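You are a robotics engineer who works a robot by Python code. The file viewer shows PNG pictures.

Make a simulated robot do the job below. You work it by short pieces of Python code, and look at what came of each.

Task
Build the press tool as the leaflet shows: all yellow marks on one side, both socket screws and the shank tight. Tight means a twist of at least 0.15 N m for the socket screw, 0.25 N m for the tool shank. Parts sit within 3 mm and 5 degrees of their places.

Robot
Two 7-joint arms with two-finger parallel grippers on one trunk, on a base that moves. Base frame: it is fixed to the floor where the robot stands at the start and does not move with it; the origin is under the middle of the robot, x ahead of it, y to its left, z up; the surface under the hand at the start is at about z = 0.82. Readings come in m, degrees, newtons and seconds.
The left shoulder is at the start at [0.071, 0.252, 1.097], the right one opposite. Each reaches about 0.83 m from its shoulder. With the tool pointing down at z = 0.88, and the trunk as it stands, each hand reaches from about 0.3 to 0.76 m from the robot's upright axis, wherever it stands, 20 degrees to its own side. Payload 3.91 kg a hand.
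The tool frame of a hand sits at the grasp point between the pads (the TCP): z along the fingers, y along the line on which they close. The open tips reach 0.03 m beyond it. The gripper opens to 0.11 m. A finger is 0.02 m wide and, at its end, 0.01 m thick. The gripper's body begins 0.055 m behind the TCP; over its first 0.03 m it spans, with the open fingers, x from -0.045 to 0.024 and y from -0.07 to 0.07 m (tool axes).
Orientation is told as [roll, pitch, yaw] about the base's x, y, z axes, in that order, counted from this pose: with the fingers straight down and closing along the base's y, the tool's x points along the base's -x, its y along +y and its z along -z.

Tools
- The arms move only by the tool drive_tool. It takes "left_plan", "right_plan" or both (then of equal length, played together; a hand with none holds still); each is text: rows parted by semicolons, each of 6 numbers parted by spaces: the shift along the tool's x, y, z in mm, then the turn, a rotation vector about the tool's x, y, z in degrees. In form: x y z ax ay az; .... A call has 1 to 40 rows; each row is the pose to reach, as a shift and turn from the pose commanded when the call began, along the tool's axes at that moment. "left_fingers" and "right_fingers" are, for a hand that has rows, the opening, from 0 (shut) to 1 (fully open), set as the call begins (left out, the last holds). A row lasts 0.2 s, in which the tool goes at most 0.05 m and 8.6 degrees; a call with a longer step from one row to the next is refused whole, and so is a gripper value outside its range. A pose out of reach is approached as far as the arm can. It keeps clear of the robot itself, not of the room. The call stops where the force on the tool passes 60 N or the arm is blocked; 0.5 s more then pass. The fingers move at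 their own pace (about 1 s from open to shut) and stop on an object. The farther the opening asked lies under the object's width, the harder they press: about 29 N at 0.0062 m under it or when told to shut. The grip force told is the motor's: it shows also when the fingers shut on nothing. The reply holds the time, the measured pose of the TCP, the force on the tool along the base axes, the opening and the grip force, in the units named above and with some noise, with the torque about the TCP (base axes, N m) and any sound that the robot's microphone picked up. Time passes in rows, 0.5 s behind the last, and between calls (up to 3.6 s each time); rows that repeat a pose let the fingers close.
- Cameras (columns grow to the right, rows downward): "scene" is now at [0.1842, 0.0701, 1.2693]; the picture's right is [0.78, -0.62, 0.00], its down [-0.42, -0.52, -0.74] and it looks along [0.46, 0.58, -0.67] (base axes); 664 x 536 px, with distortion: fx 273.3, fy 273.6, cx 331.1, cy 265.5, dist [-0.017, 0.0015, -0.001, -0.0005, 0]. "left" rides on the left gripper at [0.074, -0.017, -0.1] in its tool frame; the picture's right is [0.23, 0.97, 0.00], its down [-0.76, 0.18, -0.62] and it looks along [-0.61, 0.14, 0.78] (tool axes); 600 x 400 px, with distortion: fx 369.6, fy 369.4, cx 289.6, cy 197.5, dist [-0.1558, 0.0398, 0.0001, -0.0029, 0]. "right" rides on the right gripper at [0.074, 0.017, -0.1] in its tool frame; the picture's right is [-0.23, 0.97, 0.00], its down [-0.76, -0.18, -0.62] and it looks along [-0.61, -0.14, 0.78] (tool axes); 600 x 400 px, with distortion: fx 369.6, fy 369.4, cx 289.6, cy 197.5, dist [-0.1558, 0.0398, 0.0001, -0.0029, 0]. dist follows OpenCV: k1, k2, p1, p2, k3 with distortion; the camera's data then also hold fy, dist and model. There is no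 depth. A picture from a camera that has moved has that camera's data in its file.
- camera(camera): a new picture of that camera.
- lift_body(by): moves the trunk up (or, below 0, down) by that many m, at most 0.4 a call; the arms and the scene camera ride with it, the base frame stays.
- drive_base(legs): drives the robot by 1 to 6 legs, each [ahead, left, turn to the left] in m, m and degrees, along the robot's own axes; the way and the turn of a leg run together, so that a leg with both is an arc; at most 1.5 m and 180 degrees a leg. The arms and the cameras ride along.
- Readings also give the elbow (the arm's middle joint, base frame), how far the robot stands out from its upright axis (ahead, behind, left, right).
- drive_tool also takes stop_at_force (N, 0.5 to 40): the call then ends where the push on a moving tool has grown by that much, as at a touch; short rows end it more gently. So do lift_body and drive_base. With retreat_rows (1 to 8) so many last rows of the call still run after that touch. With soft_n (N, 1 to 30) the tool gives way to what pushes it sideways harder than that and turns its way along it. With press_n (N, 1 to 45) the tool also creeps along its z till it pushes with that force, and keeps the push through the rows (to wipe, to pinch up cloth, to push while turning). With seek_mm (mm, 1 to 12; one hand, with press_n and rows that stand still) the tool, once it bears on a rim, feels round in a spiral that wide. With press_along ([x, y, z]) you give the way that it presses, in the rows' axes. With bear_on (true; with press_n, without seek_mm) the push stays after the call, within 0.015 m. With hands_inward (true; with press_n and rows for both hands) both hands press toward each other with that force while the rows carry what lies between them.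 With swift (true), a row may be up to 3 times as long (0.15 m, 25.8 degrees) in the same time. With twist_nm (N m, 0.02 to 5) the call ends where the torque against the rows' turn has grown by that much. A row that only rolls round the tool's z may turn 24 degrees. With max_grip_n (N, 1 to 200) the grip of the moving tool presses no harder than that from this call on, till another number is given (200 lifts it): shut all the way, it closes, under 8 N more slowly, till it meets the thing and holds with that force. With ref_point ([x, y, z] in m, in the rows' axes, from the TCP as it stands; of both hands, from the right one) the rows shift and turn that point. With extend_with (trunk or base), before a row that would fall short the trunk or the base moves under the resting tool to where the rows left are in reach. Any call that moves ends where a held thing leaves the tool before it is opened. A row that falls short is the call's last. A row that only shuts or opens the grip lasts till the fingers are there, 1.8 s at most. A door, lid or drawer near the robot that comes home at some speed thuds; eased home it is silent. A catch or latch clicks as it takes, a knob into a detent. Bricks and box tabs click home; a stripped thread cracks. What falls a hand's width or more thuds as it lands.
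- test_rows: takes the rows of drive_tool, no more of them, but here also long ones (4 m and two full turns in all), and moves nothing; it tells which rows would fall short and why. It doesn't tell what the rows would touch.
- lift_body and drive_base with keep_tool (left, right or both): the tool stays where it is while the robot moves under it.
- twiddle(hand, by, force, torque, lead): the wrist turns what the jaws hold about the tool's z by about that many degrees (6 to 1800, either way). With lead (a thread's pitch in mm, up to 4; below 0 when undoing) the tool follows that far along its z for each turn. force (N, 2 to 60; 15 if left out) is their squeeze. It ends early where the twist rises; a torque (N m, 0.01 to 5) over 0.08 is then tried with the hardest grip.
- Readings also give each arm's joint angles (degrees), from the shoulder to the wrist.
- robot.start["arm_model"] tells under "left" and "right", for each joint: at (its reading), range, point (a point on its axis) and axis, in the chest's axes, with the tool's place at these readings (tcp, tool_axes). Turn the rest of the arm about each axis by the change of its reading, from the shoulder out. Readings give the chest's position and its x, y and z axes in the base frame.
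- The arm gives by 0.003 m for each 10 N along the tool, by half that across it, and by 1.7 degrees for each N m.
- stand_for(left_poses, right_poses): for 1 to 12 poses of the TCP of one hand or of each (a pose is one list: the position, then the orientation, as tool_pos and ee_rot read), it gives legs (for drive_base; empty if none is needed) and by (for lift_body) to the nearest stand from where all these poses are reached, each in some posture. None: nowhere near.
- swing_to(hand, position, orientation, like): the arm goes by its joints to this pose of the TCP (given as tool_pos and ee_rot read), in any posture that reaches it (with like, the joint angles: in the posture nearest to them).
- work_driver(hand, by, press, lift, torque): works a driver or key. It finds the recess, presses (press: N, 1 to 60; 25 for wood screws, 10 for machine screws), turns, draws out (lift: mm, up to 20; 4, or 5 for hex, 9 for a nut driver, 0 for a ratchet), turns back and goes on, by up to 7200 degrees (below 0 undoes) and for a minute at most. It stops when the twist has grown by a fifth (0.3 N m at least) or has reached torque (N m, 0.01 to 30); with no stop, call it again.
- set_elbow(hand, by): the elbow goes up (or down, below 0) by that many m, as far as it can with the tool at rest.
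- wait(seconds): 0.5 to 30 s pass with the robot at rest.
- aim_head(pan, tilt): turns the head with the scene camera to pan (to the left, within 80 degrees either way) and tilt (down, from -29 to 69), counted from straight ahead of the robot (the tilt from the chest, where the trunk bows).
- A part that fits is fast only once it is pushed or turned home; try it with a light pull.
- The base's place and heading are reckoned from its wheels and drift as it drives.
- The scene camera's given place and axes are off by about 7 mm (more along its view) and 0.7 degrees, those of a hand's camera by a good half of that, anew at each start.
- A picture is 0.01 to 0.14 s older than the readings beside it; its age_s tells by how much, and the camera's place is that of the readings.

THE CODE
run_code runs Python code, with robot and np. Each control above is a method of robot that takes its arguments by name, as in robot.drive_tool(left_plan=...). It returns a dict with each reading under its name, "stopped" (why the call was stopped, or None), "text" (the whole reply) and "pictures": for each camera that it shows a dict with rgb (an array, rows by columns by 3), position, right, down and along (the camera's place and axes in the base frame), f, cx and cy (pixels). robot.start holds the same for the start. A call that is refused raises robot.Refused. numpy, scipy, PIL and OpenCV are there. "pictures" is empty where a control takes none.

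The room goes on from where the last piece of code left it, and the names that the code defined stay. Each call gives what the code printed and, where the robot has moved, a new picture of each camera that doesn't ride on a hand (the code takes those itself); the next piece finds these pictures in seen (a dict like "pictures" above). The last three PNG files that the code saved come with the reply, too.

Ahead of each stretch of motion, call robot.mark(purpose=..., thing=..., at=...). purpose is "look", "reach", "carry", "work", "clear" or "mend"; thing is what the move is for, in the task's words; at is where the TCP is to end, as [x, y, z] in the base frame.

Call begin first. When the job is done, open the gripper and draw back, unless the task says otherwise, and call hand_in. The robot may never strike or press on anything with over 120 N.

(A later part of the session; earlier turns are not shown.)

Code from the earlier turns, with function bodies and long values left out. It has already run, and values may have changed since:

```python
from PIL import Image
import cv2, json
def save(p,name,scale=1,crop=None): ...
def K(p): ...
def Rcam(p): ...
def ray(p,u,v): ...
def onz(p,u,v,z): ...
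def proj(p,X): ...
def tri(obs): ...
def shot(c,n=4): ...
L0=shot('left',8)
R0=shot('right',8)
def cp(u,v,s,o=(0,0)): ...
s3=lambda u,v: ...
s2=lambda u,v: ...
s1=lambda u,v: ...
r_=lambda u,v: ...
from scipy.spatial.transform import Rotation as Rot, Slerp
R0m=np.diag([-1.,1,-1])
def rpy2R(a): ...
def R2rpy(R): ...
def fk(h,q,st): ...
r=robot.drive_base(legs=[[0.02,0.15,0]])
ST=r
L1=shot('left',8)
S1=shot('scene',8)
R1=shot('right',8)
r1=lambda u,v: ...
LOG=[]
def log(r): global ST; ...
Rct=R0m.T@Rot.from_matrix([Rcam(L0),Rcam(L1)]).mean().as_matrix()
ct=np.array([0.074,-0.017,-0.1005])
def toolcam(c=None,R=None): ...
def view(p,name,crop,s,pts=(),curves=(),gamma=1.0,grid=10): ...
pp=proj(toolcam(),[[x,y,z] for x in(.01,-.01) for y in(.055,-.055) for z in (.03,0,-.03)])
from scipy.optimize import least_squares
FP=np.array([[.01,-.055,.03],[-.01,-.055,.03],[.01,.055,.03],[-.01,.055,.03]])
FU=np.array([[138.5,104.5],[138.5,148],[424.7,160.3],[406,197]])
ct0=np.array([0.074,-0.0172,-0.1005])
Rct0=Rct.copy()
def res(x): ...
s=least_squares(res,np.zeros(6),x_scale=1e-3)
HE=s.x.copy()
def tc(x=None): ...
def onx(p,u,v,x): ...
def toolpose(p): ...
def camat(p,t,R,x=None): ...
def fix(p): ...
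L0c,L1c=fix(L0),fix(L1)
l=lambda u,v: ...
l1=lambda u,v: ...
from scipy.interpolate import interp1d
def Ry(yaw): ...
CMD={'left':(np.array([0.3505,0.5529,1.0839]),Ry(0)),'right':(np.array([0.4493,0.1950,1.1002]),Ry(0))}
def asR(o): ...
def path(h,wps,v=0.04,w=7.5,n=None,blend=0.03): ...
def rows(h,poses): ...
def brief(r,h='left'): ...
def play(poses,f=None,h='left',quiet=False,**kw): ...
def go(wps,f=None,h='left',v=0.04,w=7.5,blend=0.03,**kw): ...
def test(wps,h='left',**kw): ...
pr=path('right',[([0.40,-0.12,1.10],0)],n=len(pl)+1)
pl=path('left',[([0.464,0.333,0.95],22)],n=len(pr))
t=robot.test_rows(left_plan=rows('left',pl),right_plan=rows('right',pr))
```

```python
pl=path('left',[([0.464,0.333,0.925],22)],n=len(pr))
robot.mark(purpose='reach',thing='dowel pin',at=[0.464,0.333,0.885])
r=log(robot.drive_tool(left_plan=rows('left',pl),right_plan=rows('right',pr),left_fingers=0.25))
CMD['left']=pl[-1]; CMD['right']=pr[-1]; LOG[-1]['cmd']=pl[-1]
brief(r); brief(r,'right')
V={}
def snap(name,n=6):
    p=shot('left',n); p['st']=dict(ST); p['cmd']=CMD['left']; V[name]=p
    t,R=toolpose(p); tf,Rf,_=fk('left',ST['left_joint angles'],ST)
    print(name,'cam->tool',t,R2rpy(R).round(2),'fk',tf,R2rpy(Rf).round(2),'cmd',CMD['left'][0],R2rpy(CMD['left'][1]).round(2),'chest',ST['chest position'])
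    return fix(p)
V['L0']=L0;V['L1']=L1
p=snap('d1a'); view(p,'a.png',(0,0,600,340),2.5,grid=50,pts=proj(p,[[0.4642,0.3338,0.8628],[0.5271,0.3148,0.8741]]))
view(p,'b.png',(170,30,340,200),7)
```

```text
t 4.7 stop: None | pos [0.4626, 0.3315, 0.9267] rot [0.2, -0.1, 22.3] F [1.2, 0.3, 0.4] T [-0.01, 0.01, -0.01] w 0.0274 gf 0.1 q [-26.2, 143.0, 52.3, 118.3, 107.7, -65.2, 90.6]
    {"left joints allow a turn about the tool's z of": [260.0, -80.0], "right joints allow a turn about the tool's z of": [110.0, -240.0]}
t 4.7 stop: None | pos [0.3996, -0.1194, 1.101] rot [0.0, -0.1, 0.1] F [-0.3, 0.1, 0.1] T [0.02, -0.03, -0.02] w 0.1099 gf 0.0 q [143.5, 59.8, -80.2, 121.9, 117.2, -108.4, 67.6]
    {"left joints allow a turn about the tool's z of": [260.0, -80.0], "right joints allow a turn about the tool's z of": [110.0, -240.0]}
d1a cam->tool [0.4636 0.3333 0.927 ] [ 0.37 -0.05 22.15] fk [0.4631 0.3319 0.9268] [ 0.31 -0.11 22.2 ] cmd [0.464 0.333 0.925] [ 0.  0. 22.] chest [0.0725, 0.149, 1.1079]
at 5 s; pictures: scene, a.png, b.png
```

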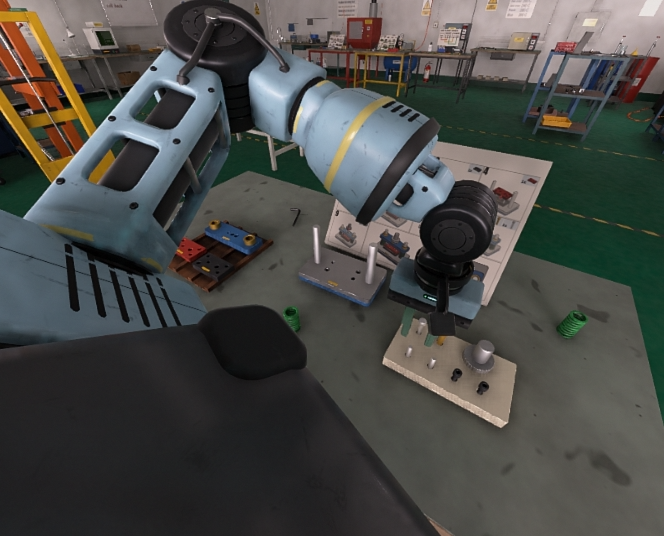

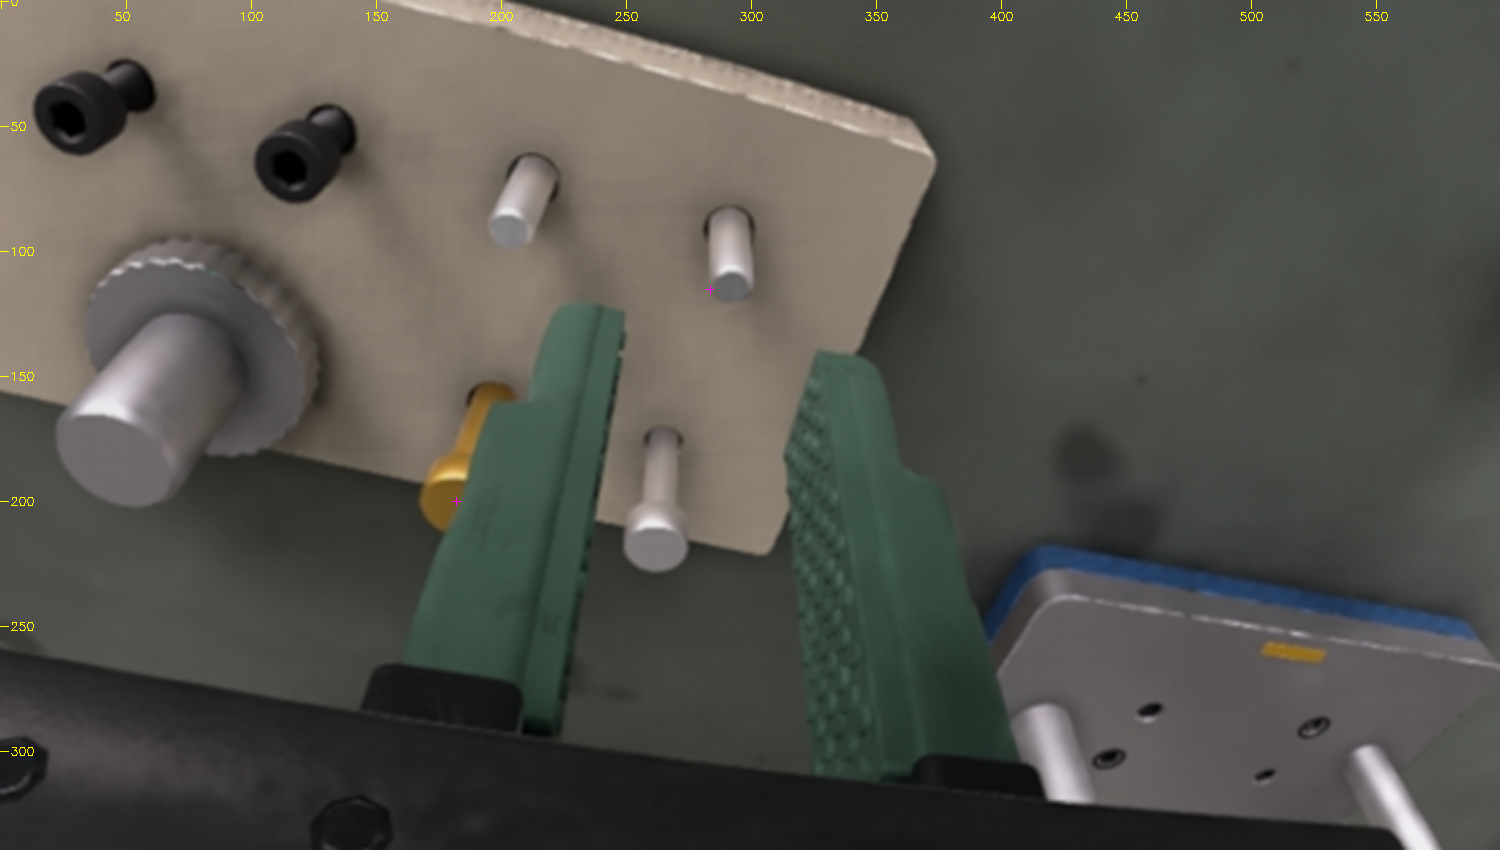

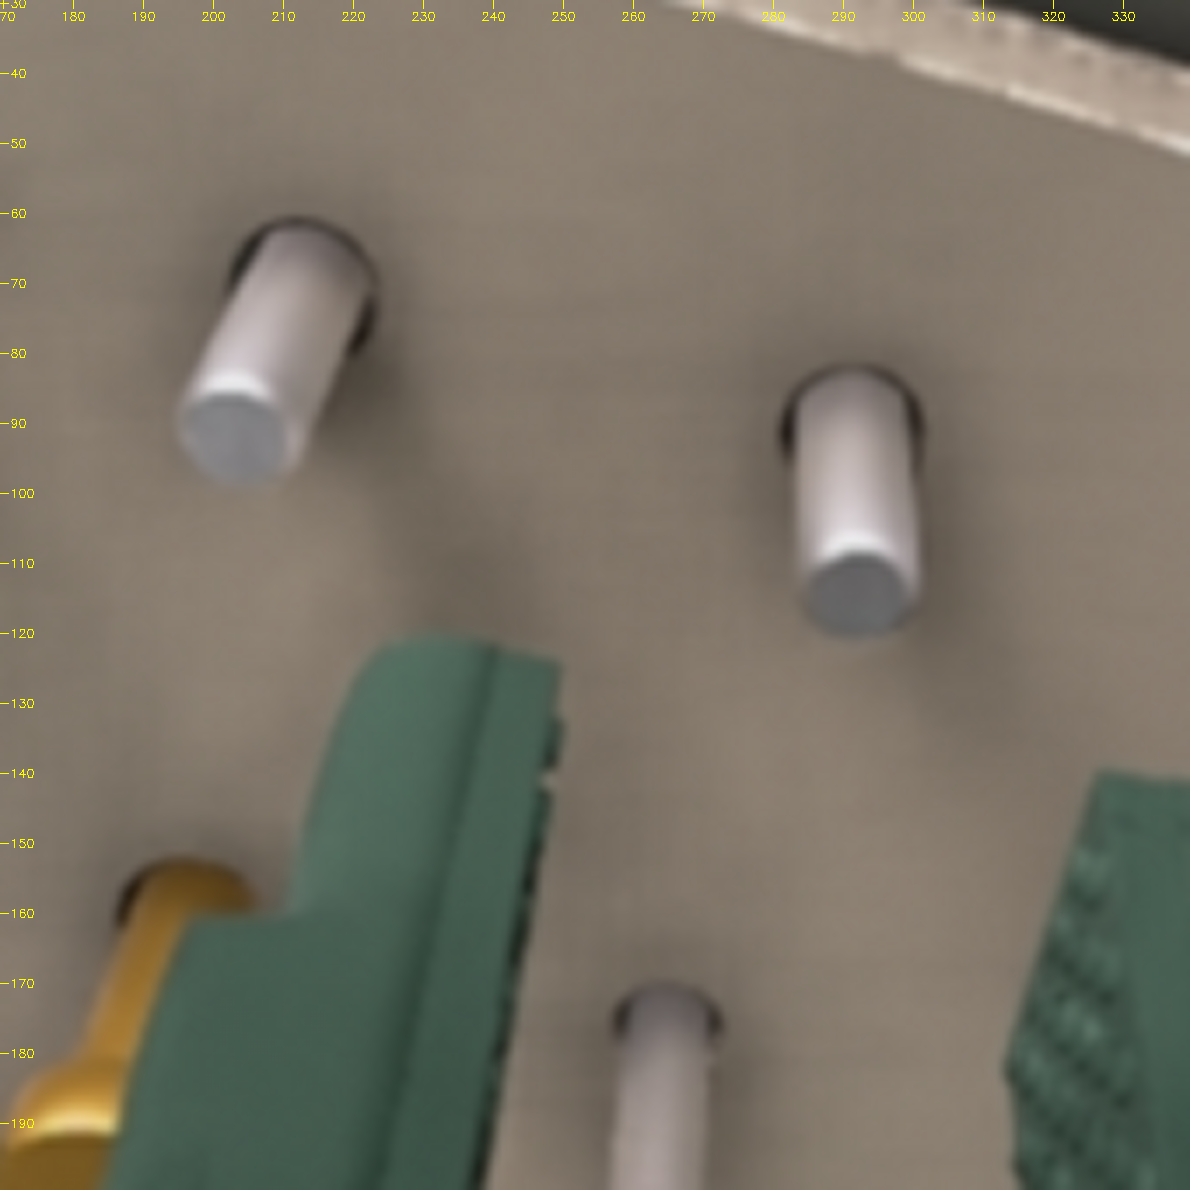

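```python
OBS={
'L0':{'d1':cp(376,299,2),'d2':cp(301,304,2),'gold':cp(330,404,2),'silver':cp(401,400,2),'spr1':cp(837,154,2),'PR':cp(688,570,2),'FR':cp(727,414,2),'BR':cp(727,446,2),'mark':cp(783,360,2),'dotA':cp(1084,266,2),'dotB':cp(617,258,2)},
'L1':{'d1':(37.5,105.3),'gold':(24.5,163),'spr1':cp(635,33,2.5),'PR':(197.3,250),'PL':(344.5,233.3),'FR':(241.6,171),'BR':(245.7,189.8),'FL':(301.3,161.3),'BL':(304.8,182.9),'mark':(264.5,139.3),'dotA':cp(1098,213,2.5),'dotB':cp(427,213,2.5)},
'd1a':{'d1':(292,114.6),'d2':(202.9,92.1),'silver':cp(656,548,2.5),'FR':cp(1150,712,2.5),'BR':cp(1108,758,2.5),'FL':cp(1314,727,2.5),'BL':cp(1265,776,2.5),'mark':cp(1293,653,2.5),'dotB':cp(1141,380,2.5),'s1':cp(289,169,2.5),'s2':cp(68,120,2.5),'shank':cp(114,460,2.5),'d1h':(291.2,91),'d2h':(212.8,70.2)},
}
def montage(items,name,hw=14,s=8,cols=6,gamma=.8):
    T=[]
    for lab,p,uv in items:
        u,v=int(round(uv[0])),int(round(uv[1])); pad=np.pad(p['rgb'],((60,60),(60,60),(0,0)))
        im=view({'rgb':pad},None,(u+60-hw,v+60-hw,u+60+hw+1,v+60+hw+1),s,[(uv[0]+60,uv[1]+60)],gamma=gamma,grid=0)
        cv2.putText(im,lab,(3,14),0,.5,(255,255,0),1); T.append(im)
    while len(T)%cols: T.append(T[0]*0)
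    Image.fromarray(np.vstack([np.hstack(T[i:i+cols]) for i in range(0,len(T),cols)])).save(name)
montage([(v+' '+k,V[v],uv) for v in OBS for k,uv in OBS[v].items()],'a.png',cols=7)
view(V['d1a'],'b.png',(200,110,360,320),6,gamma=.6)
```

```text
at 5 s; pictures: a.png, b.png
```

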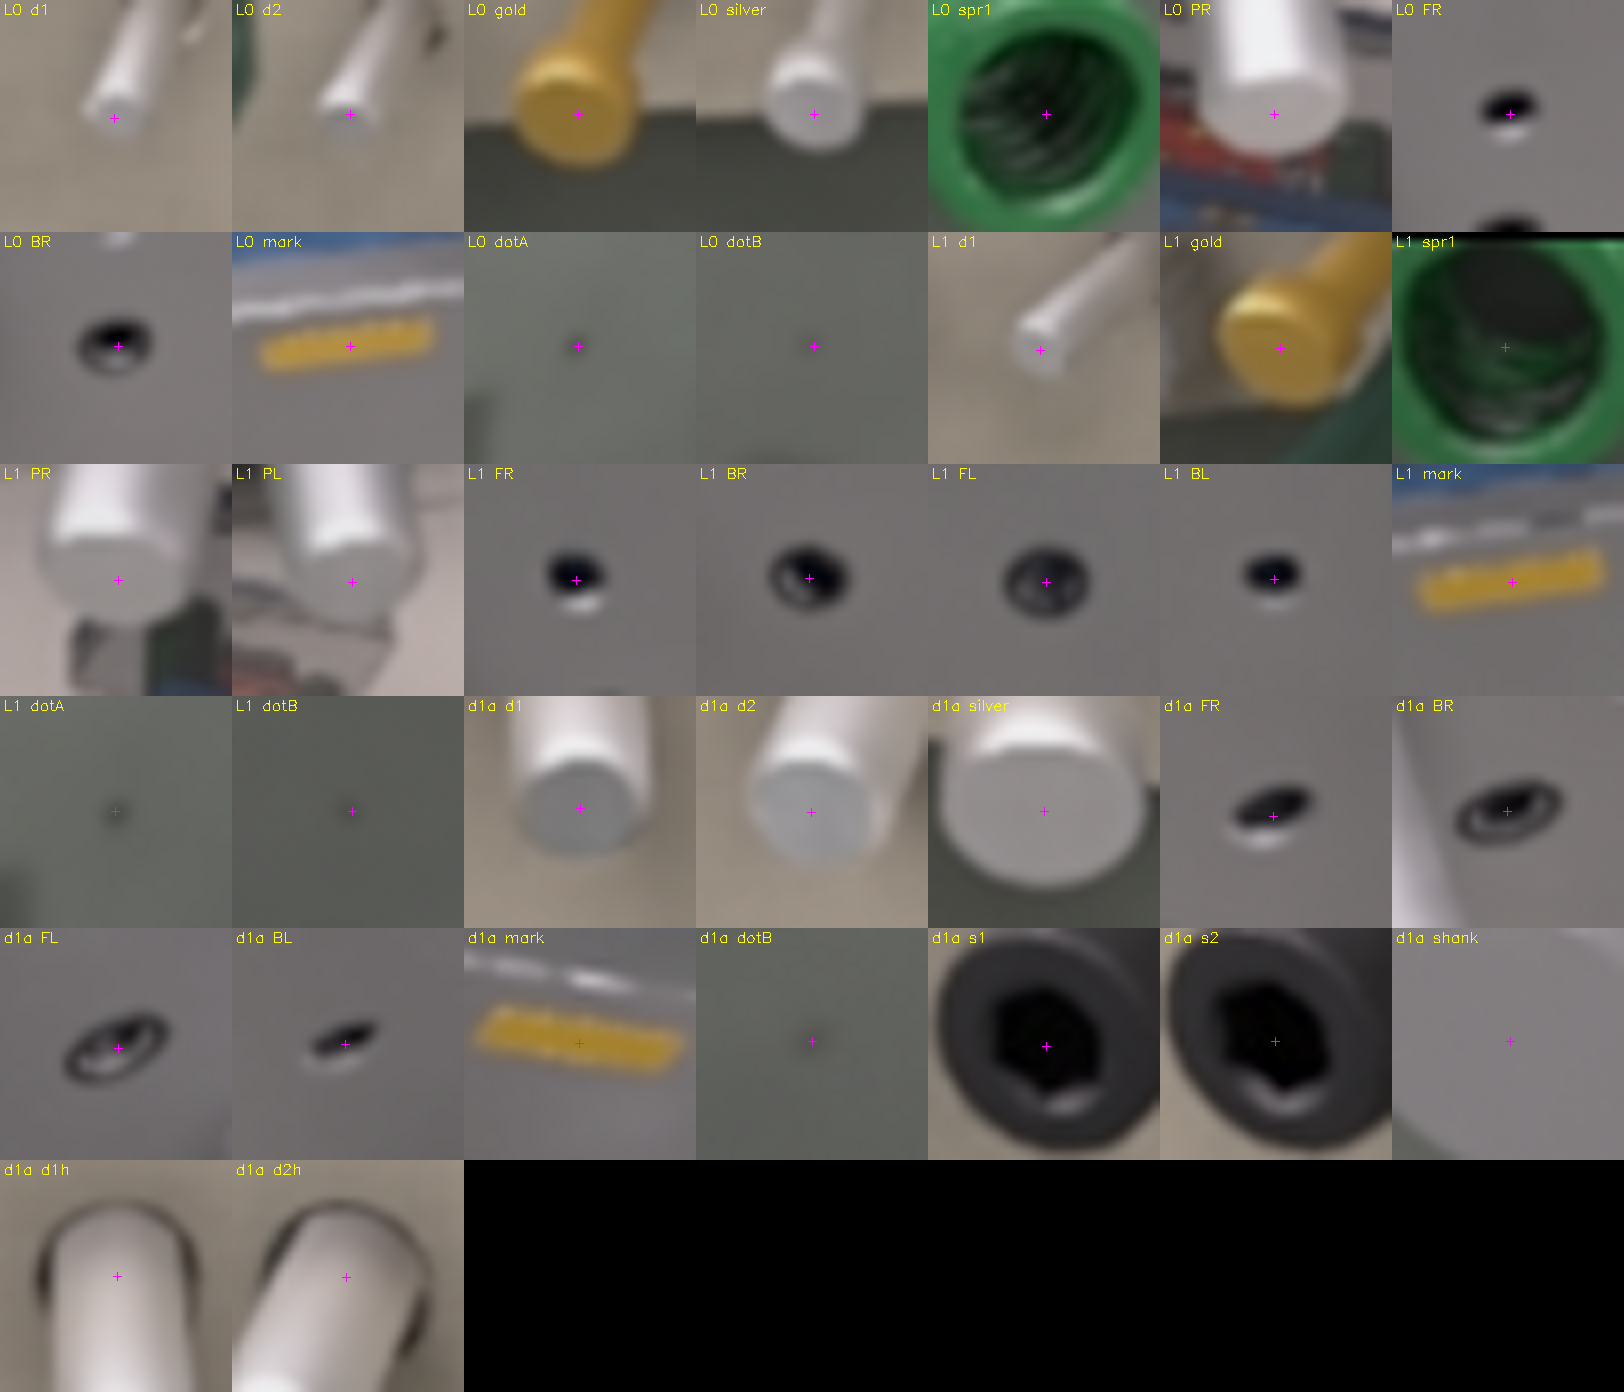

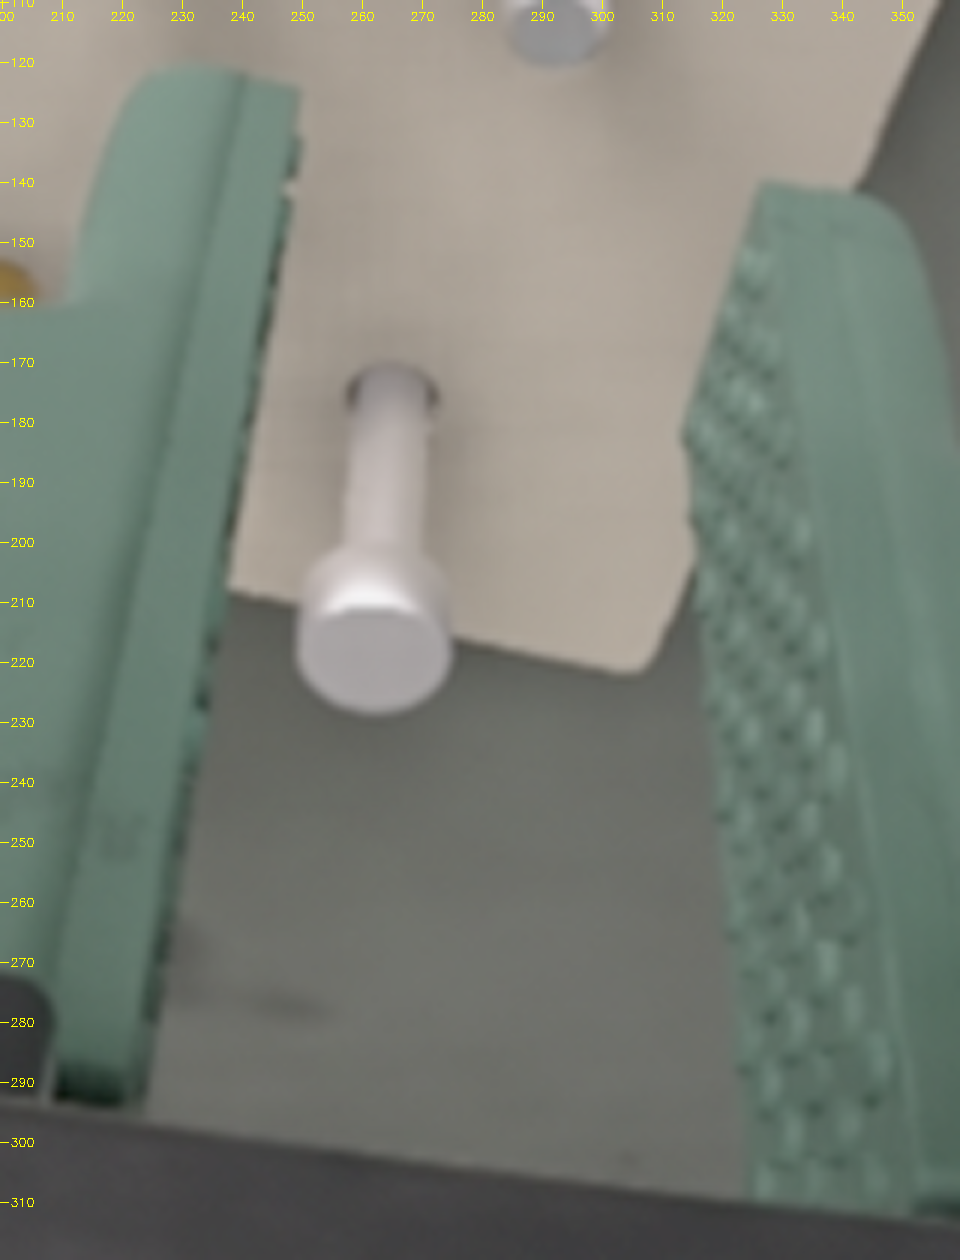

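```python
OBS['d1a']['s1']=(115.6,68.2); OBS['d1a']['s2']=(26.5,48.6); OBS['L0']['BR']=(362.8,222.7)
FOBS=[(.0551,1,-1,138.5,104.5),(.0551,-1,-1,138.5,148),(.0551,1,1,424.7,160.3),(.0551,-1,1,406,197),(.0137,1,-1,249.7,124.2),(.0137,1,1,326.4,139.6),(.0137,-1,1,313,182)]
PT={}; GROUPS=[['FR','BR','FL','BL','mark'],['dotA','dotB'],['d1','d2'],['d1h','d2h'],['PR','PL']]; VERT=[('d1','d1h',.0007),('d2','d2h',.0007)]
ZPRI={'dotA':(0.82,0.003)}
def fproj(pos,Rc,X,p=L0):
    c=(np.atleast_2d(X)-pos)@Rc; x=c[:,0]/c[:,2]; y=c[:,1]/c[:,2]; r2=x*x+y*y; k1,k2,p1,p2,k3=p['dist']; g=1+k1*r2+k2*r2*r2
    return np.c_[p['f']*(x*g+2*p1*x*y+p2*(r2+2*x*x))+p['cx'],p['fy']*(y*g+p1*(r2+2*y*y)+2*p2*x*y)+p['cy']]
DV={}
def tp0(v):
    p=V[v]; t,R=toolpose(p)
    return t,R
def BA(show=True):
    global HE,FG
    names=sorted({k for v in OBS for k in OBS[v]}); vs=list(OBS)
    for k in names:
        if k not in PT:
            o=[(fix(V[v]),)+tuple(OBS[v][k]) for v in vs if k in OBS[v]]
            PT[k]=tri(o)[0] if len(o)>1 else onz(*o[0],0.85)
    T0={v:tp0(v) for v in vs}; ix={k:i for i,k in enumerate(names)}; X0=np.array([PT[k] for k in names])
    idx={v:[ix[k] for k in OBS[v]] for v in vs}; uv={v:np.array(list(OBS[v].values())) for v in vs}
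    def res(x,det=False):
        he=x[:6]; fg=x[6:10]; dv=x[10:10+6*len(vs)].reshape(-1,6); X=x[10+6*len(vs):].reshape(-1,3)
        c=ct0+he[:3]; Rc=Rot.from_rotvec(he[3:]).as_matrix()@Rct0; out=[he[:3]/.006,he[3:]/np.radians(.4),fg/np.array([.0007,.002,.0005,.0003])]; D={}
        F=np.array([[sx*(.01+fg[0])+fg[3],sy*(w+fg[2]),.03+fg[1]] for w,sx,sy,u,v in FOBS]); D['F']=fproj(c,Rc,F)-np.array(FOBS)[:,3:]; out.append(D['F'].ravel()/.6)
        for i,v in enumerate(vs):
            t,R=T0[v]; t=t+dv[i,:3]; R=Rot.from_rotvec(dv[i,3:]).as_matrix()@R
            sg=np.r_[[.0005]*3,[np.radians(.07)]*3]
            if v=='L0': sg[:2]=.003; sg[5]=np.radians(.3)
            out.append(dv[i]/sg); D[v]=fproj(t+R@c,R@Rc,X[idx[v]])-uv[v]; out.append(D[v].ravel()/.4)
        for g in GROUPS:
            z=np.array([X[ix[k],2] for k in g if k in ix]); 
            if len(z): out.append((z-z.mean())/.0002)
        for a,b,s_ in VERT: out.append((X[ix[a],:2]-X[ix[b],:2])/s_)
        out.append([(X[ix[k],2]-z)/s_ for k,(z,s_) in ZPRI.items() if k in ix]); out.append((X-X0).ravel()/.3)
        return D if det else np.concatenate(out)
    s=least_squares(res,np.r_[HE,np.zeros(4+6*len(vs)),X0.ravel()],x_scale=1e-3,loss='soft_l1',f_scale=2)
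    sd=np.sqrt(np.diag(np.linalg.inv(s.jac.T@s.jac))); HE=s.x[:6]; FG=s.x[6:10]
    for i,v in enumerate(vs): DV[v]=s.x[10+6*i:16+6*i]
    X=s.x[10+6*len(vs):].reshape(-1,3); SX=sd[10+6*len(vs):].reshape(-1,3)
    for k in names: PT[k]=X[ix[k]]
    print('HE',(HE[:3]*1e3).round(2),np.degrees(HE[3:]).round(2),'sd',(sd[:3]*1e3).round(2),np.degrees(sd[3:6]).round(2),'FG',(FG*1e3).round(2),'cost',round(s.cost,1))
    D=res(s.x,True); print('F',np.abs(D['F']).max().round(2))
    for v in vs:
        if show is True or v in show: print(v,(DV[v][:3]*1e3).round(2),np.degrees(DV[v][3:]).round(2),'rms',D[v].std().round(2),[(k,e.round(1)) for k,e in zip(OBS[v],D[v]) if np.abs(e).max()>1])
    for k in names:
        if show is True or k in show: print(' ',k,PT[k],(SX[ix[k]]*1e3).round(1))
def tpv(v):
    t,R=tp0(v); d=DV.get(v,np.zeros(6)); return t+d[:3],Rot.from_rotvec(d[3:]).as_matrix()@R
def cam(v): return camat(V[v],*tpv(v))
BA()
```

```text
HE [0.42 3.24 7.39] [0.12 0.13 0.56] sd [0.66 0.44 1.75] [0.15 0.21 0.13] FG [-0.3  -0.4   0.9   0.02] cost 17.1
F 1.88
L0 [ 1.74  0.34 -0.32] [-0.01  0.01  0.09] rms 0.31 []
L1 [-0.08  0.11  0.14] [ 0. -0. -0.] rms 0.09 []
d1a [ 0.04 -0.12  0.16] [ 0.01 -0.01 -0.  ] rms 0.09 []
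  BL [0.5123 0.6088 0.8423] [1.  1.  1.9]
  BR [0.5364 0.5454 0.8423] [1.  0.9 1.9]
  FL [0.4851 0.5983 0.8423] [0.9 1.  1.9]
  FR [0.512  0.5372 0.8423] [0.9 0.8 1.9]
  PL [0.4879 0.6358 0.9423] [1.3 1.  2.1]
  PR [0.5384 0.5098 0.9423] [1.4 0.7 2.1]
  d1 [0.4591 0.3346 0.8694] [0.8 0.6 2. ]
  d1h [0.4591 0.3346 0.8421] [0.9 0.7 2.5]
  d2 [0.4717 0.2968 0.8693] [0.9 0.6 2. ]
  d2h [0.4717 0.2965 0.8421] [1.  0.6 2.5]
  dotA [0.3754 0.7182 0.8207] [1.2 1.4 1.8]
  dotB [0.4373 0.4509 0.8207] [0.8 0.7 1.8]
  gold [0.5222 0.3153 0.8807] [1.5 1.  2.4]
  mark [0.4674 0.5549 0.8423] [0.9 0.8 1.9]
  s1 [0.4929 0.2562 0.8503] [141.6  54.  258.9]
  s2 [0.5067 0.2146 0.8509] [149.2 107.8 236.9]
  shank [0.585  0.2419 0.851 ] [217.2  58.3 198.6]
  silver [0.5108 0.3522 0.8803] [1.2 0.7 2.1]
  spr1 [0.3413 0.5244 0.8684] [0.8 0.7 2.2]
at 5 s; pictures: none, as the robot has not moved
```

```python
robot.mark(purpose='reach',thing='dowel pin',at=[0.4593,0.3348,0.888])
r=go([([0.4595,0.335,0.908],22),([0.4595,0.335,0.888],22)],v=0.02,blend=.01)
p=snap('d1b'); t,R=toolpose(V['d1b'])
view(p,'a.png',(180,70,380,220),6,pts=proj(p,[PT['d1'],PT['d2'],PT['d1h'],t+R@[0,0,.02]]))
```

```text
t 6.0 stop: None | pos [0.4582, 0.3351, 0.8888] rot [0.2, -0.1, 22.2] F [-0.4, 0.7, 0.7] T [-0.04, -0.03, -0.03] w 0.0274 gf 0.1 q [-35.0, 140.3, 56.2, 119.5, 99.1, -66.5, 94.3]
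    {"left joints allow a turn about the tool's z of": [260.0, -80.0]}
d1b cam->tool [0.458  0.3366 0.8871] [ 0.23  0.01 22.11] fk [0.4582 0.3351 0.8881] [ 0.29 -0.11 22.12] cmd [0.4595 0.335  0.888 ] [ 0.  0. 22.] chest [0.0725, 0.1489, 1.1075]
at 6 s; pictures: scene, a.png
```

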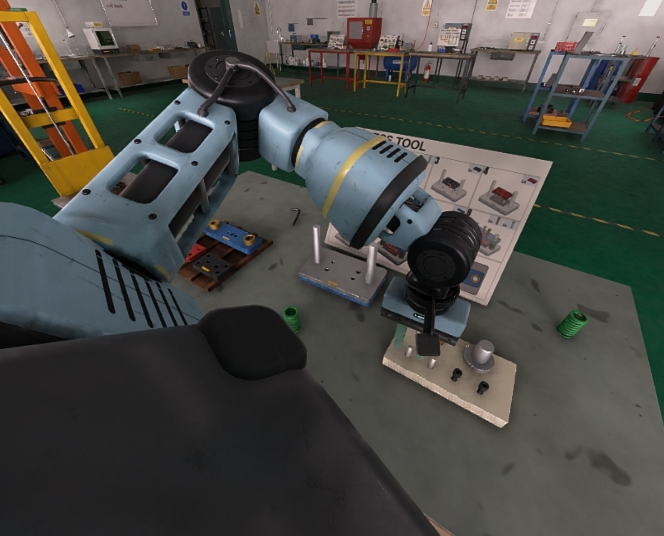

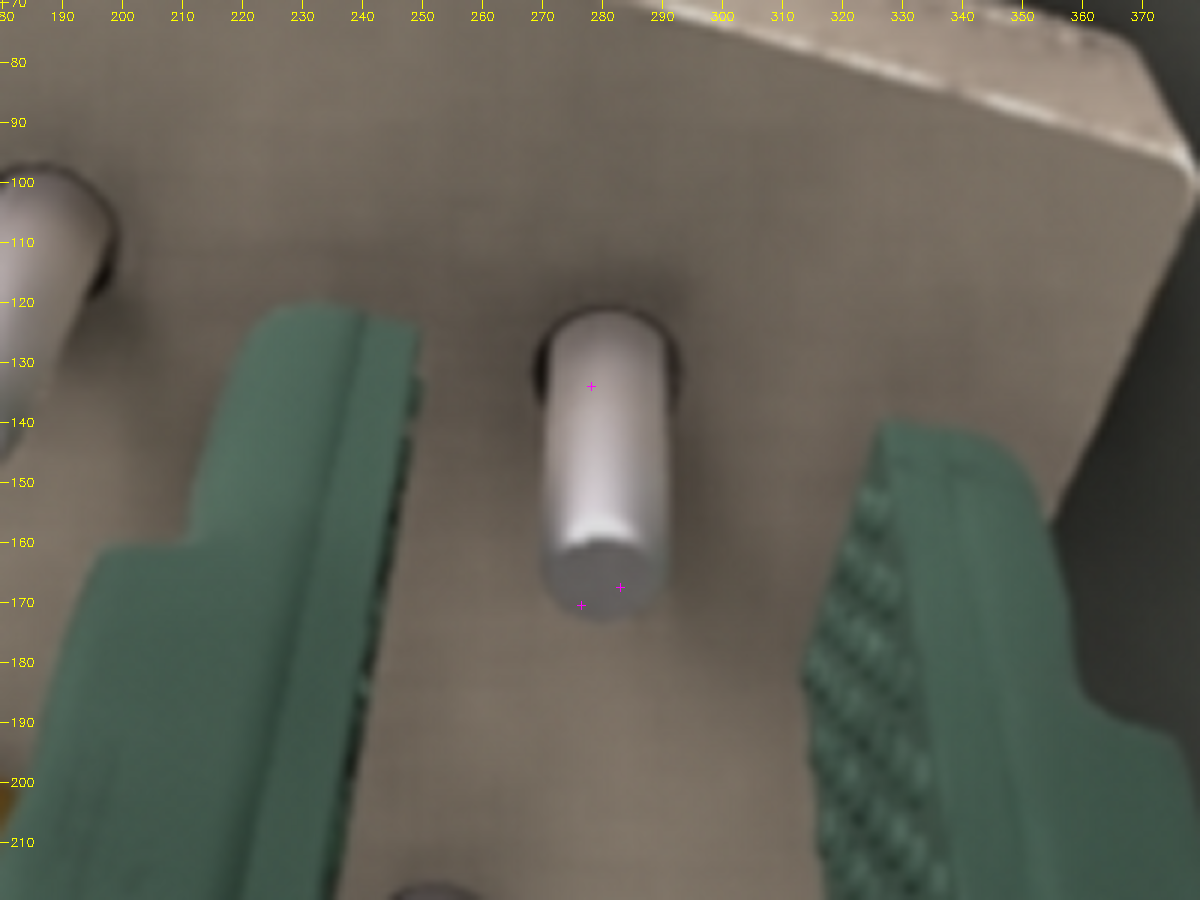

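```python
def chest():
    L=[x for x in LOG if 'chest position' in x]
    return {'chest position':np.mean([x['chest position'] for x in L],0),'chest axes':np.array([[0.8665,0,-0.4992],[0,1,0],[0.4992,0,0.8665]])}
CH=chest(); print(CH)
def fkp(st=None):
    st=st or ST
    if abs(st['chest position'][2]-CH['chest position'][2])>0.003: print('TRUNK MOVED',st['chest position'])
    return fk('left',st['left_joint angles'],CH)[:2]
V['L1']['st']=LOG[0]
def tp0(v):
    p=V[v]
    return fkp(p['st']) if 'st' in p else toolpose(p)
def hold(n=1,d=(0,0,0)): return [(CMD['left'][0]+np.array(d),CMD['left'][1])]*n
r=play(hold(1,CMD['left'][1]@[0,-0.0008,0]),f=0)
robot.mark(purpose='carry',thing='dowel pin',at=[0.5123,0.6088,0.89])
c=CMD['left'][0]
r=go([([c[0],c[1],0.94],22),([0.47,0.53,0.94],-8),([0.5123,0.6088,0.927],-20)],blend=.018)
p=snap('d1c'); p=cam('d1c')
view(p,'a.png',(0,0,600,340),2.5,grid=50,pts=proj(p,[PT[k] for k in('FR','BR','FL','BL','mark')]))
view(p,'b.png',(200,40,360,200),7,pts=proj(p,[PT[k] for k in('FR','BR','FL','BL','mark')]))
```

```text
{'chest position': array([0.0729, 0.149 , 1.1076]), 'chest axes': array([[ 0.8665,  0.    , -0.4992],
       [ 0.    ,  1.    ,  0.    ],
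       [ 0.4992,  0.    ,  0.8665]])}
t 6.7 stop: None | pos [0.4588, 0.3339, 0.8895] rot [0.2, -0.1, 22.2] F [0.4, -0.6, 0.0] T [-0.02, -0.01, 0.0] w 0.0065 gf 28.8 q [-34.9, 140.6, 56.3, 119.4, 99.3, -66.5, 94.3]
    {"left joints allow a turn about the tool's z of": [260.0, -80.0]}
t 9.4 stop: None | pos [0.5112, 0.6103, 0.9273] rot [0.0, 0.0, -20.0] F [-0.1, 0.3, 0.0] T [0.02, 0.01, 0.01] w 0.0065 gf 29.0 q [-29.4, 110.7, 53.8, 96.7, 99.6, -81.9, 3.4]
    {"left joints allow a turn about the tool's z of": [170.0, -170.0]}
d1c cam->tool [0.5117 0.6112 0.9273] [ -0.02   0.03 -19.94] fk [0.5112 0.6112 0.9261] [  0.02   0.04 -19.94] cmd [0.5123 0.6088 0.927 ] [  0.   0. -20.] chest [0.0729, 0.1499, 1.1081]
at 9 s; pictures: scene, a.png, b.png
```

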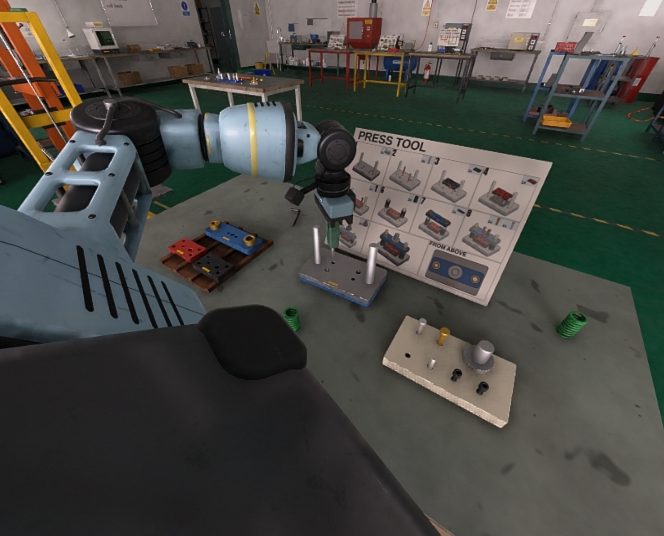

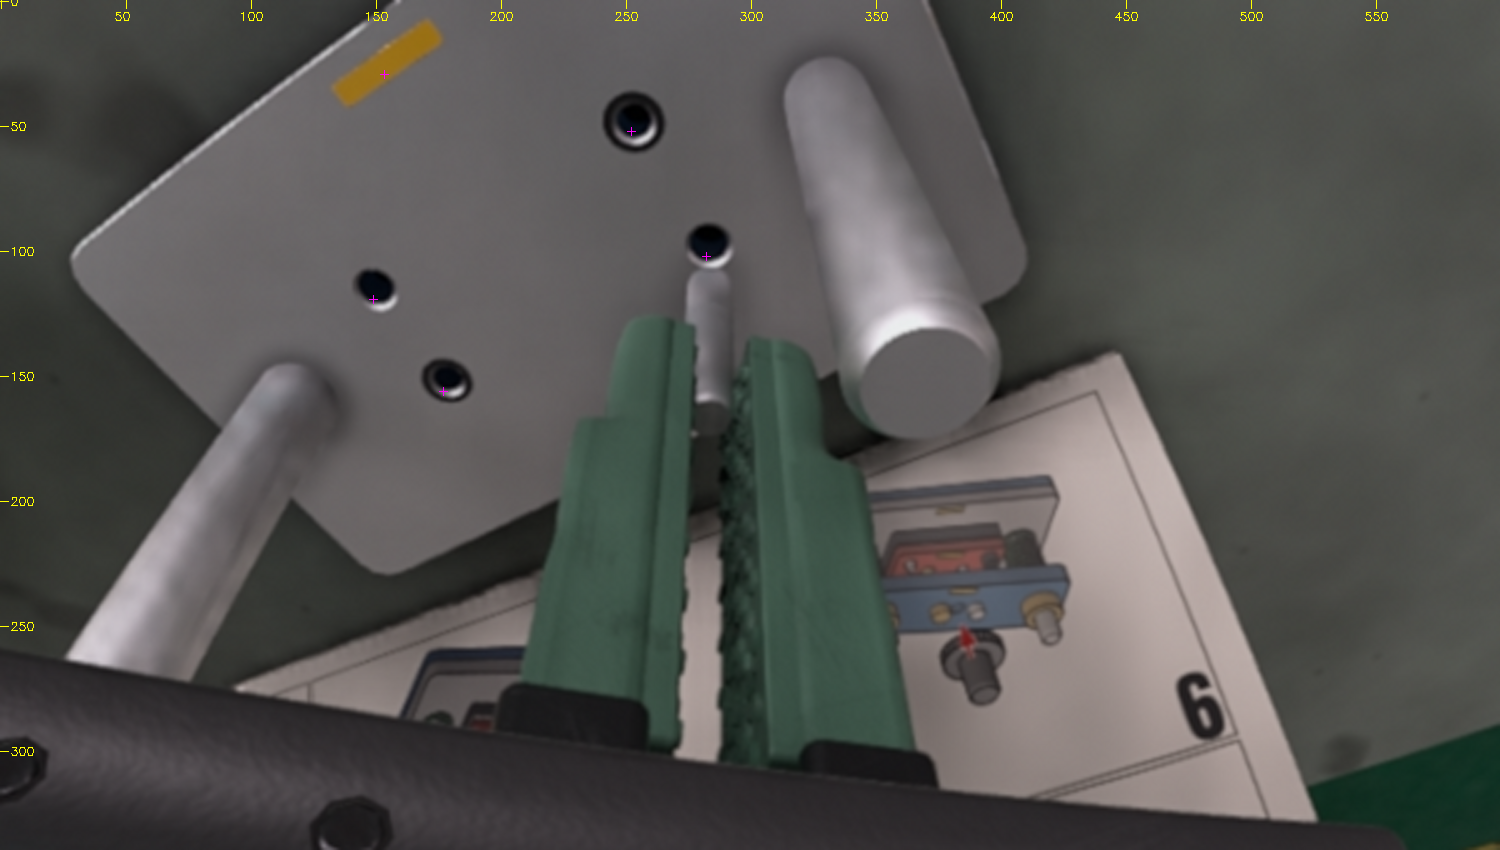

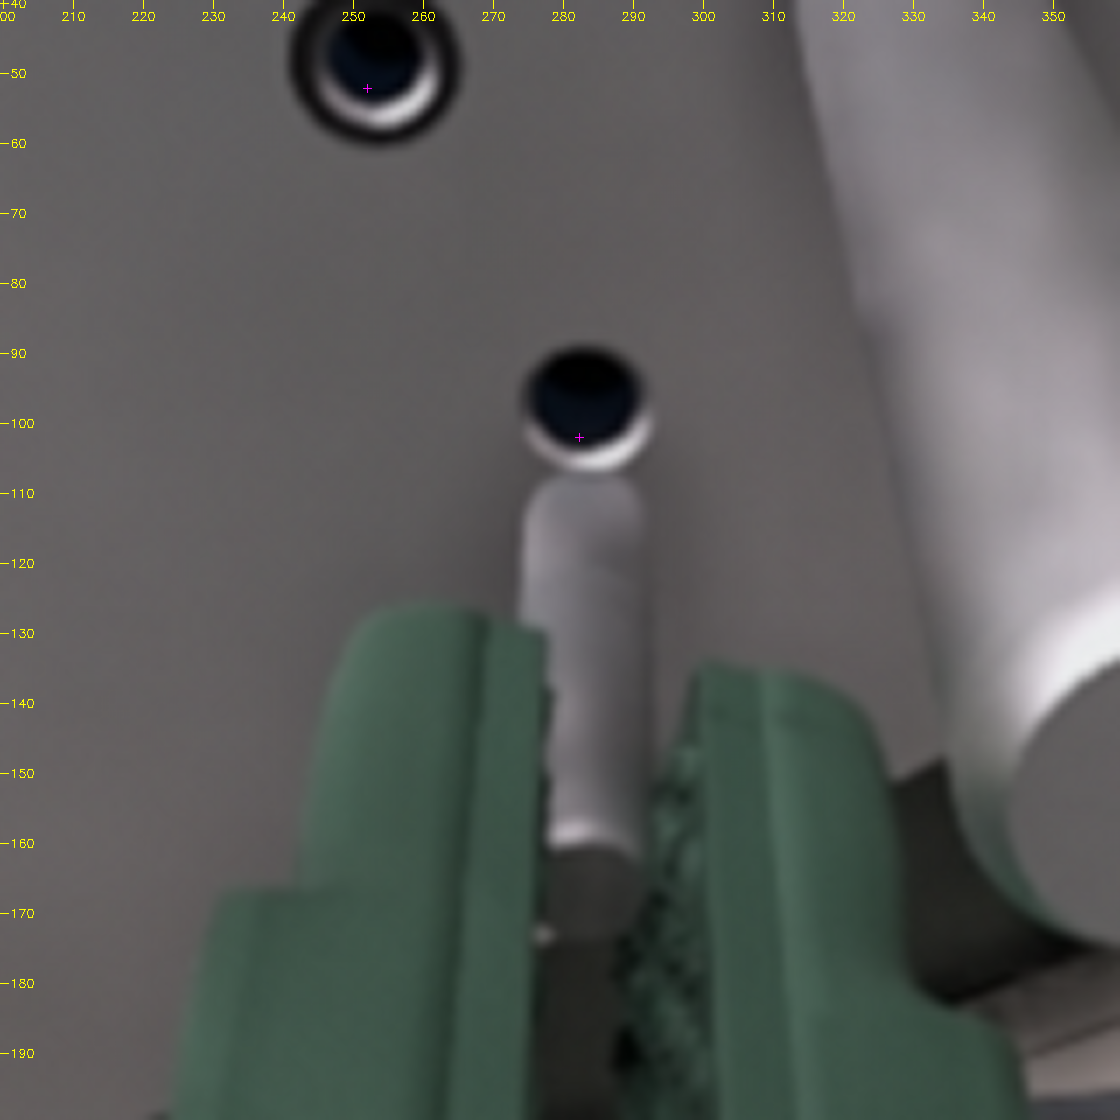

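```python
OBS['d1b']={'d1':(279.6,166.3),'d1h':(280.8,131)}
OBS['d1c']={'BL':(283.4,98.1),'FL':(253.2,48.4),'FR':cp(376,290,2.5),'BR':cp(447,380,2.5),'mark':cp(387,62,2.5),'PL':cp(926,383,2.5)}
p=cam('d1b'); view(p,'b.png',(0,0,600,340),2.5,grid=50,pts=proj(p,list(PT.values())))
montage([('d1c '+k,V['d1c'],uv) for k,uv in OBS['d1c'].items()],'a.png',hw=30,s=7,cols=3)
BA()
```

```text
HE [0.48 3.16 6.84] [0.18 0.08 0.4 ] sd [0.56 0.34 1.75] [0.11 0.15 0.1 ] FG [-0.29 -0.98  0.91  0.01] cost 22.0
F 1.77
L0 [ 0.09 -0.45 -0.42] [-0.03  0.02  0.1 ] rms 0.32 [('d2', array([-0.2,  1. ]))]
L1 [0.01 0.28 0.07] [-0.   -0.02  0.06] rms 0.15 []
d1a [-0.32  0.21  0.05] [ 0.02  0.   -0.01] rms 0.12 []
d1b [-0.02 -0.39 -0.11] [-0.01  0.   -0.  ] rms 0.04 []
d1c [ 0.33 -0.1   0.44] [-0.01  0.   -0.  ] rms 0.13 []
  BL [0.5115 0.6093 0.841 ] [0.7 0.5 1.8]
  BR [0.5358 0.5458 0.841 ] [0.6 0.5 1.8]
  FL [0.4844 0.5986 0.8411] [0.6 0.5 1.8]
  FR [0.5115 0.5374 0.8411] [0.6 0.5 1.8]
  PL [0.4854 0.6358 0.9425] [0.9 0.5 2. ]
  PR [0.537  0.5099 0.9424] [1.2 0.5 2. ]
  d1 [0.4588 0.3336 0.8686] [0.6 0.4 1.9]
  d1h [0.4587 0.3336 0.8416] [0.7 0.5 2.2]
  d2 [0.4716 0.2957 0.8685] [0.7 0.4 1.9]
  d2h [0.4716 0.2954 0.8415] [0.8 0.5 2.2]
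  dotA [0.3736 0.7186 0.8194] [0.9 1.  1.8]
  dotB [0.4366 0.4504 0.8194] [0.6 0.5 1.8]
  gold [0.5219 0.3146 0.8803] [1.4 0.9 2.3]
  mark [0.4664 0.5549 0.8411] [0.6 0.5 1.8]
  s1 [0.4927 0.2552 0.8504] [142.3  53.7 258.6]
  s2 [0.5065 0.2137 0.8511] [150.  107.5 236.5]
  shank [0.5849 0.2412 0.851 ] [217.7  57.8 198.1]
  silver [0.5108 0.3515 0.8794] [1.  0.5 2. ]
  spr1 [0.3399 0.5241 0.8672] [0.7 0.5 2.2]
at 9 s; pictures: b.png, a.png
```

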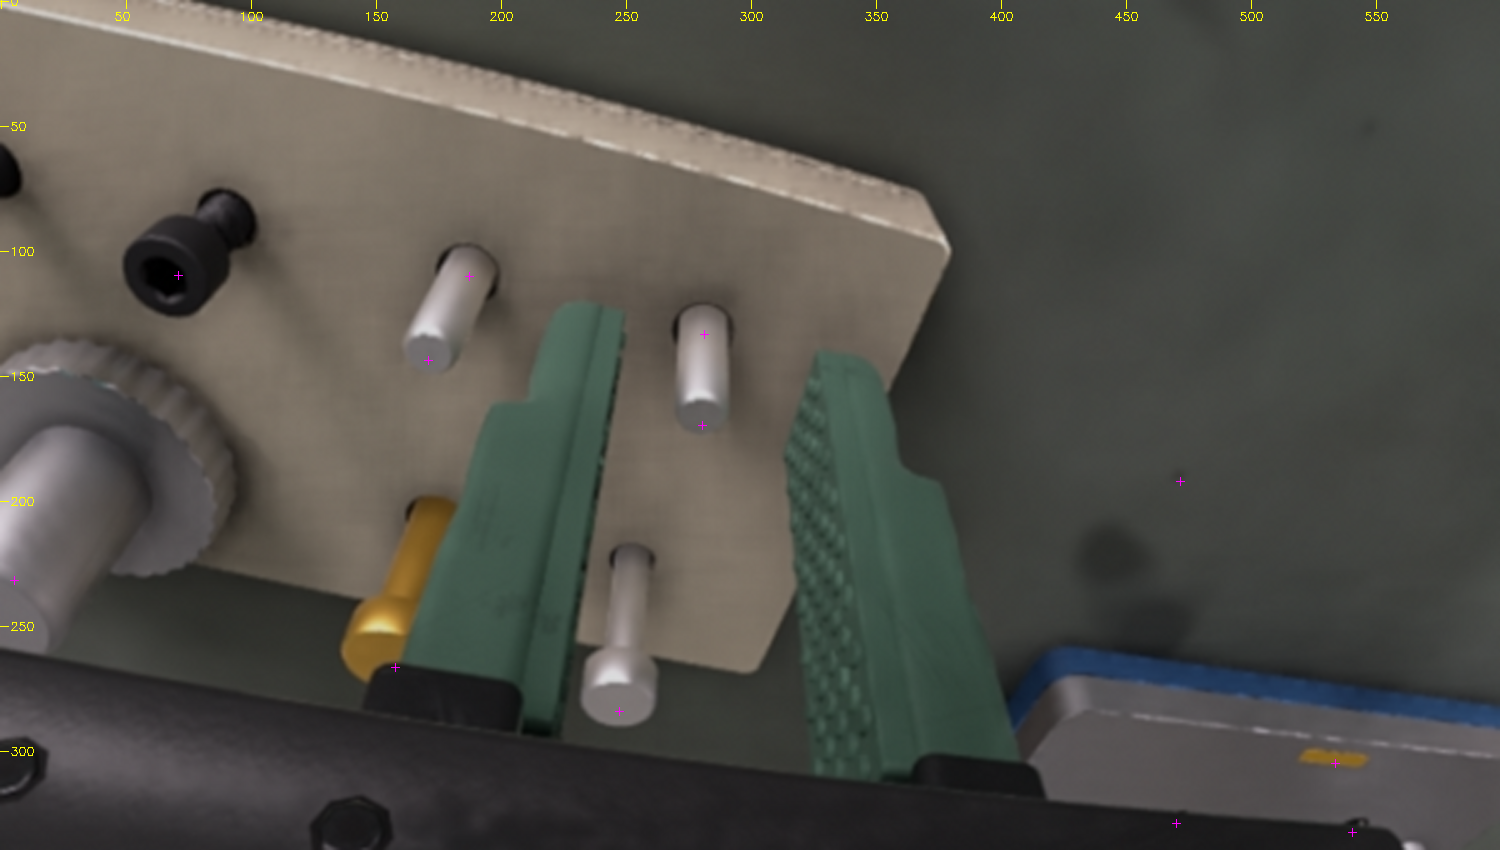

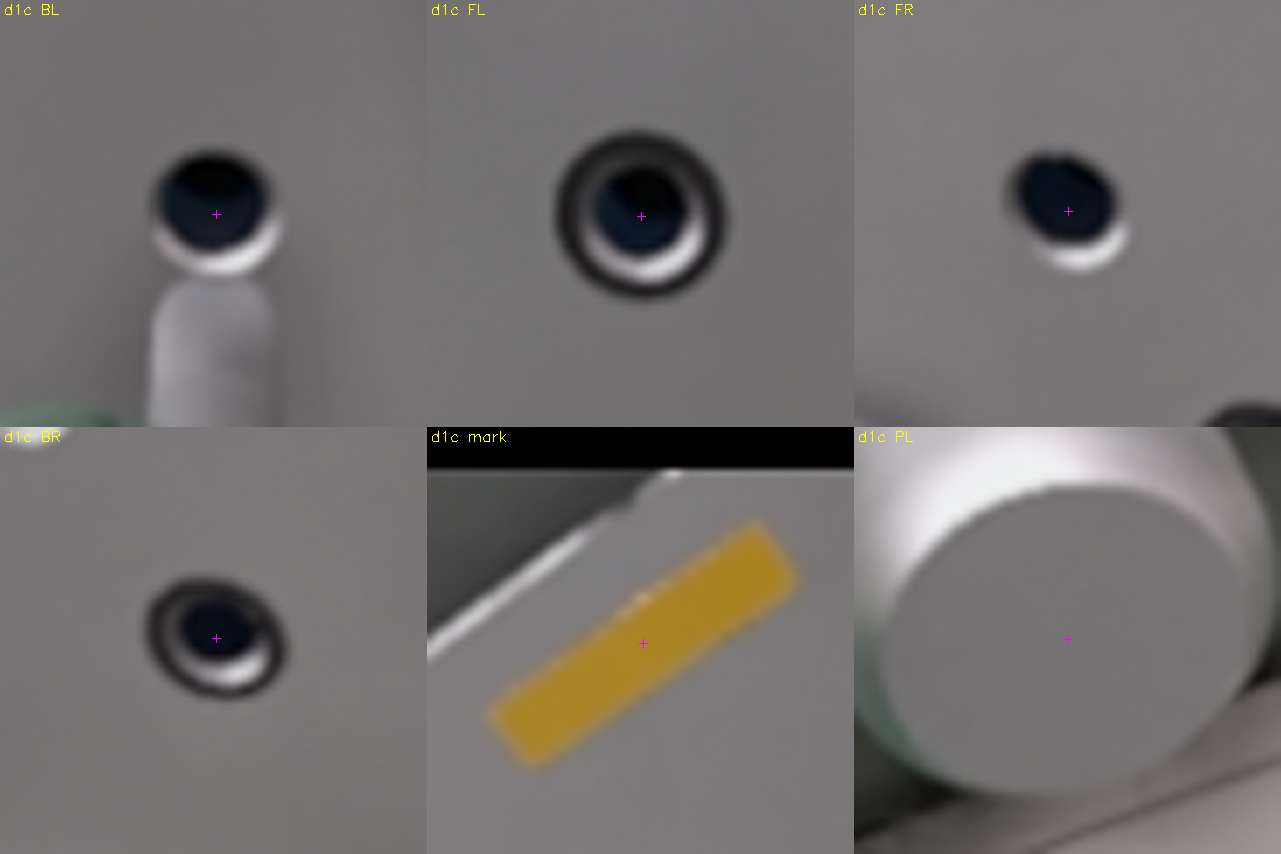

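```python
OBS['d1b'].update({'d2':cp(430,353,2.5),'d2h':cp(467,270,2.5),'s1':cp(162,277,2.5),'silver':cp(619,702,2.5),'mark':cp(1333,758,2.5)})
GROUPS.append(['s1','s2']); BA(['d1b','d1c','d1','d2','s1','s2','BL','FR','PL'])
def intool(v,X): t,R=tpv(v); return R.T@(np.array(X)-t)
print('top',intool('d1b',PT['d1'])*1e3,intool('d1b',PT['d1h'])*1e3,'hole',intool('d1c',PT['BL'])*1e3,'pillar',intool('d1c',PT['PL'])*1e3)
def circ(c,r,n=48): a=np.linspace(0,2*np.pi,n,endpoint=False); return np.array(c)+r*np.c_[np.cos(a),np.sin(a),0*a]
print('top now',onz(tc(),283,166.5,0.0195)*1e3,[ (z,onz(tc(),283.2,113.5,z)*1e3) for z in(.058,.06,.062,.064,.066)])
x0=intool('d1b',PT['d1'])[0]
view(V['d1c'],'a.png',(240,80,330,190),10,curves=[proj(tc(),circ([x0,0,z],r_)) for z,r_ in((.0195,.003),(.0635,.003),(.062,.004))]+[proj(cam('d1c'),circ(PT['BL'],.005))])
save(shot('scene'),'b.png',12,(295,215,390,300))
```

```text
HE [0.49 3.1  6.82] [0.16 0.08 0.39] sd [0.56 0.33 1.75] [0.11 0.15 0.1 ] FG [-0.29 -0.99  0.91  0.02] cost 27.5
F 1.77
d1b [ 0.02 -0.43 -0.06] [0.01 0.   0.03] rms 0.21 []
d1c [ 0.35 -0.05  0.41] [-0.01  0.   -0.  ] rms 0.13 []
  BL [0.5115 0.6094 0.841 ] [0.7 0.5 1.8]
  FR [0.5115 0.5374 0.8411] [0.6 0.5 1.8]
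  PL [0.4854 0.6358 0.9426] [0.9 0.5 2. ]
  d1 [0.4587 0.3336 0.8686] [0.6 0.4 1.9]
  d2 [0.4715 0.2959 0.8686] [0.7 0.4 1.9]
  s1 [0.4846 0.2579 0.8646] [1.3 0.7 2.5]
  s2 [0.4978 0.2198 0.8646] [1.4 1.1 2.5]
top [ 0.2807 -1.2283 19.4202] [ 0.6054 -1.466  45.8857] hole [-0.7444 -0.6517 84.1328] pillar [ 33.1285  15.2094 -17.3205]
top now [ 0.3657 -0.0323 19.5   ] [(0.058, array([ 3.0395, -1.1457, 58.    ])), (0.06, array([ 2.0974, -0.9748, 60.    ])), (0.062, array([ 1.1553, -0.804 , 62.    ])), (0.064, array([ 0.2132, -0.6332, 64.    ])), (0.066, array([-0.7289, -0.4624, 66.    ]))]
at 9 s; pictures: a.png, b.png
```

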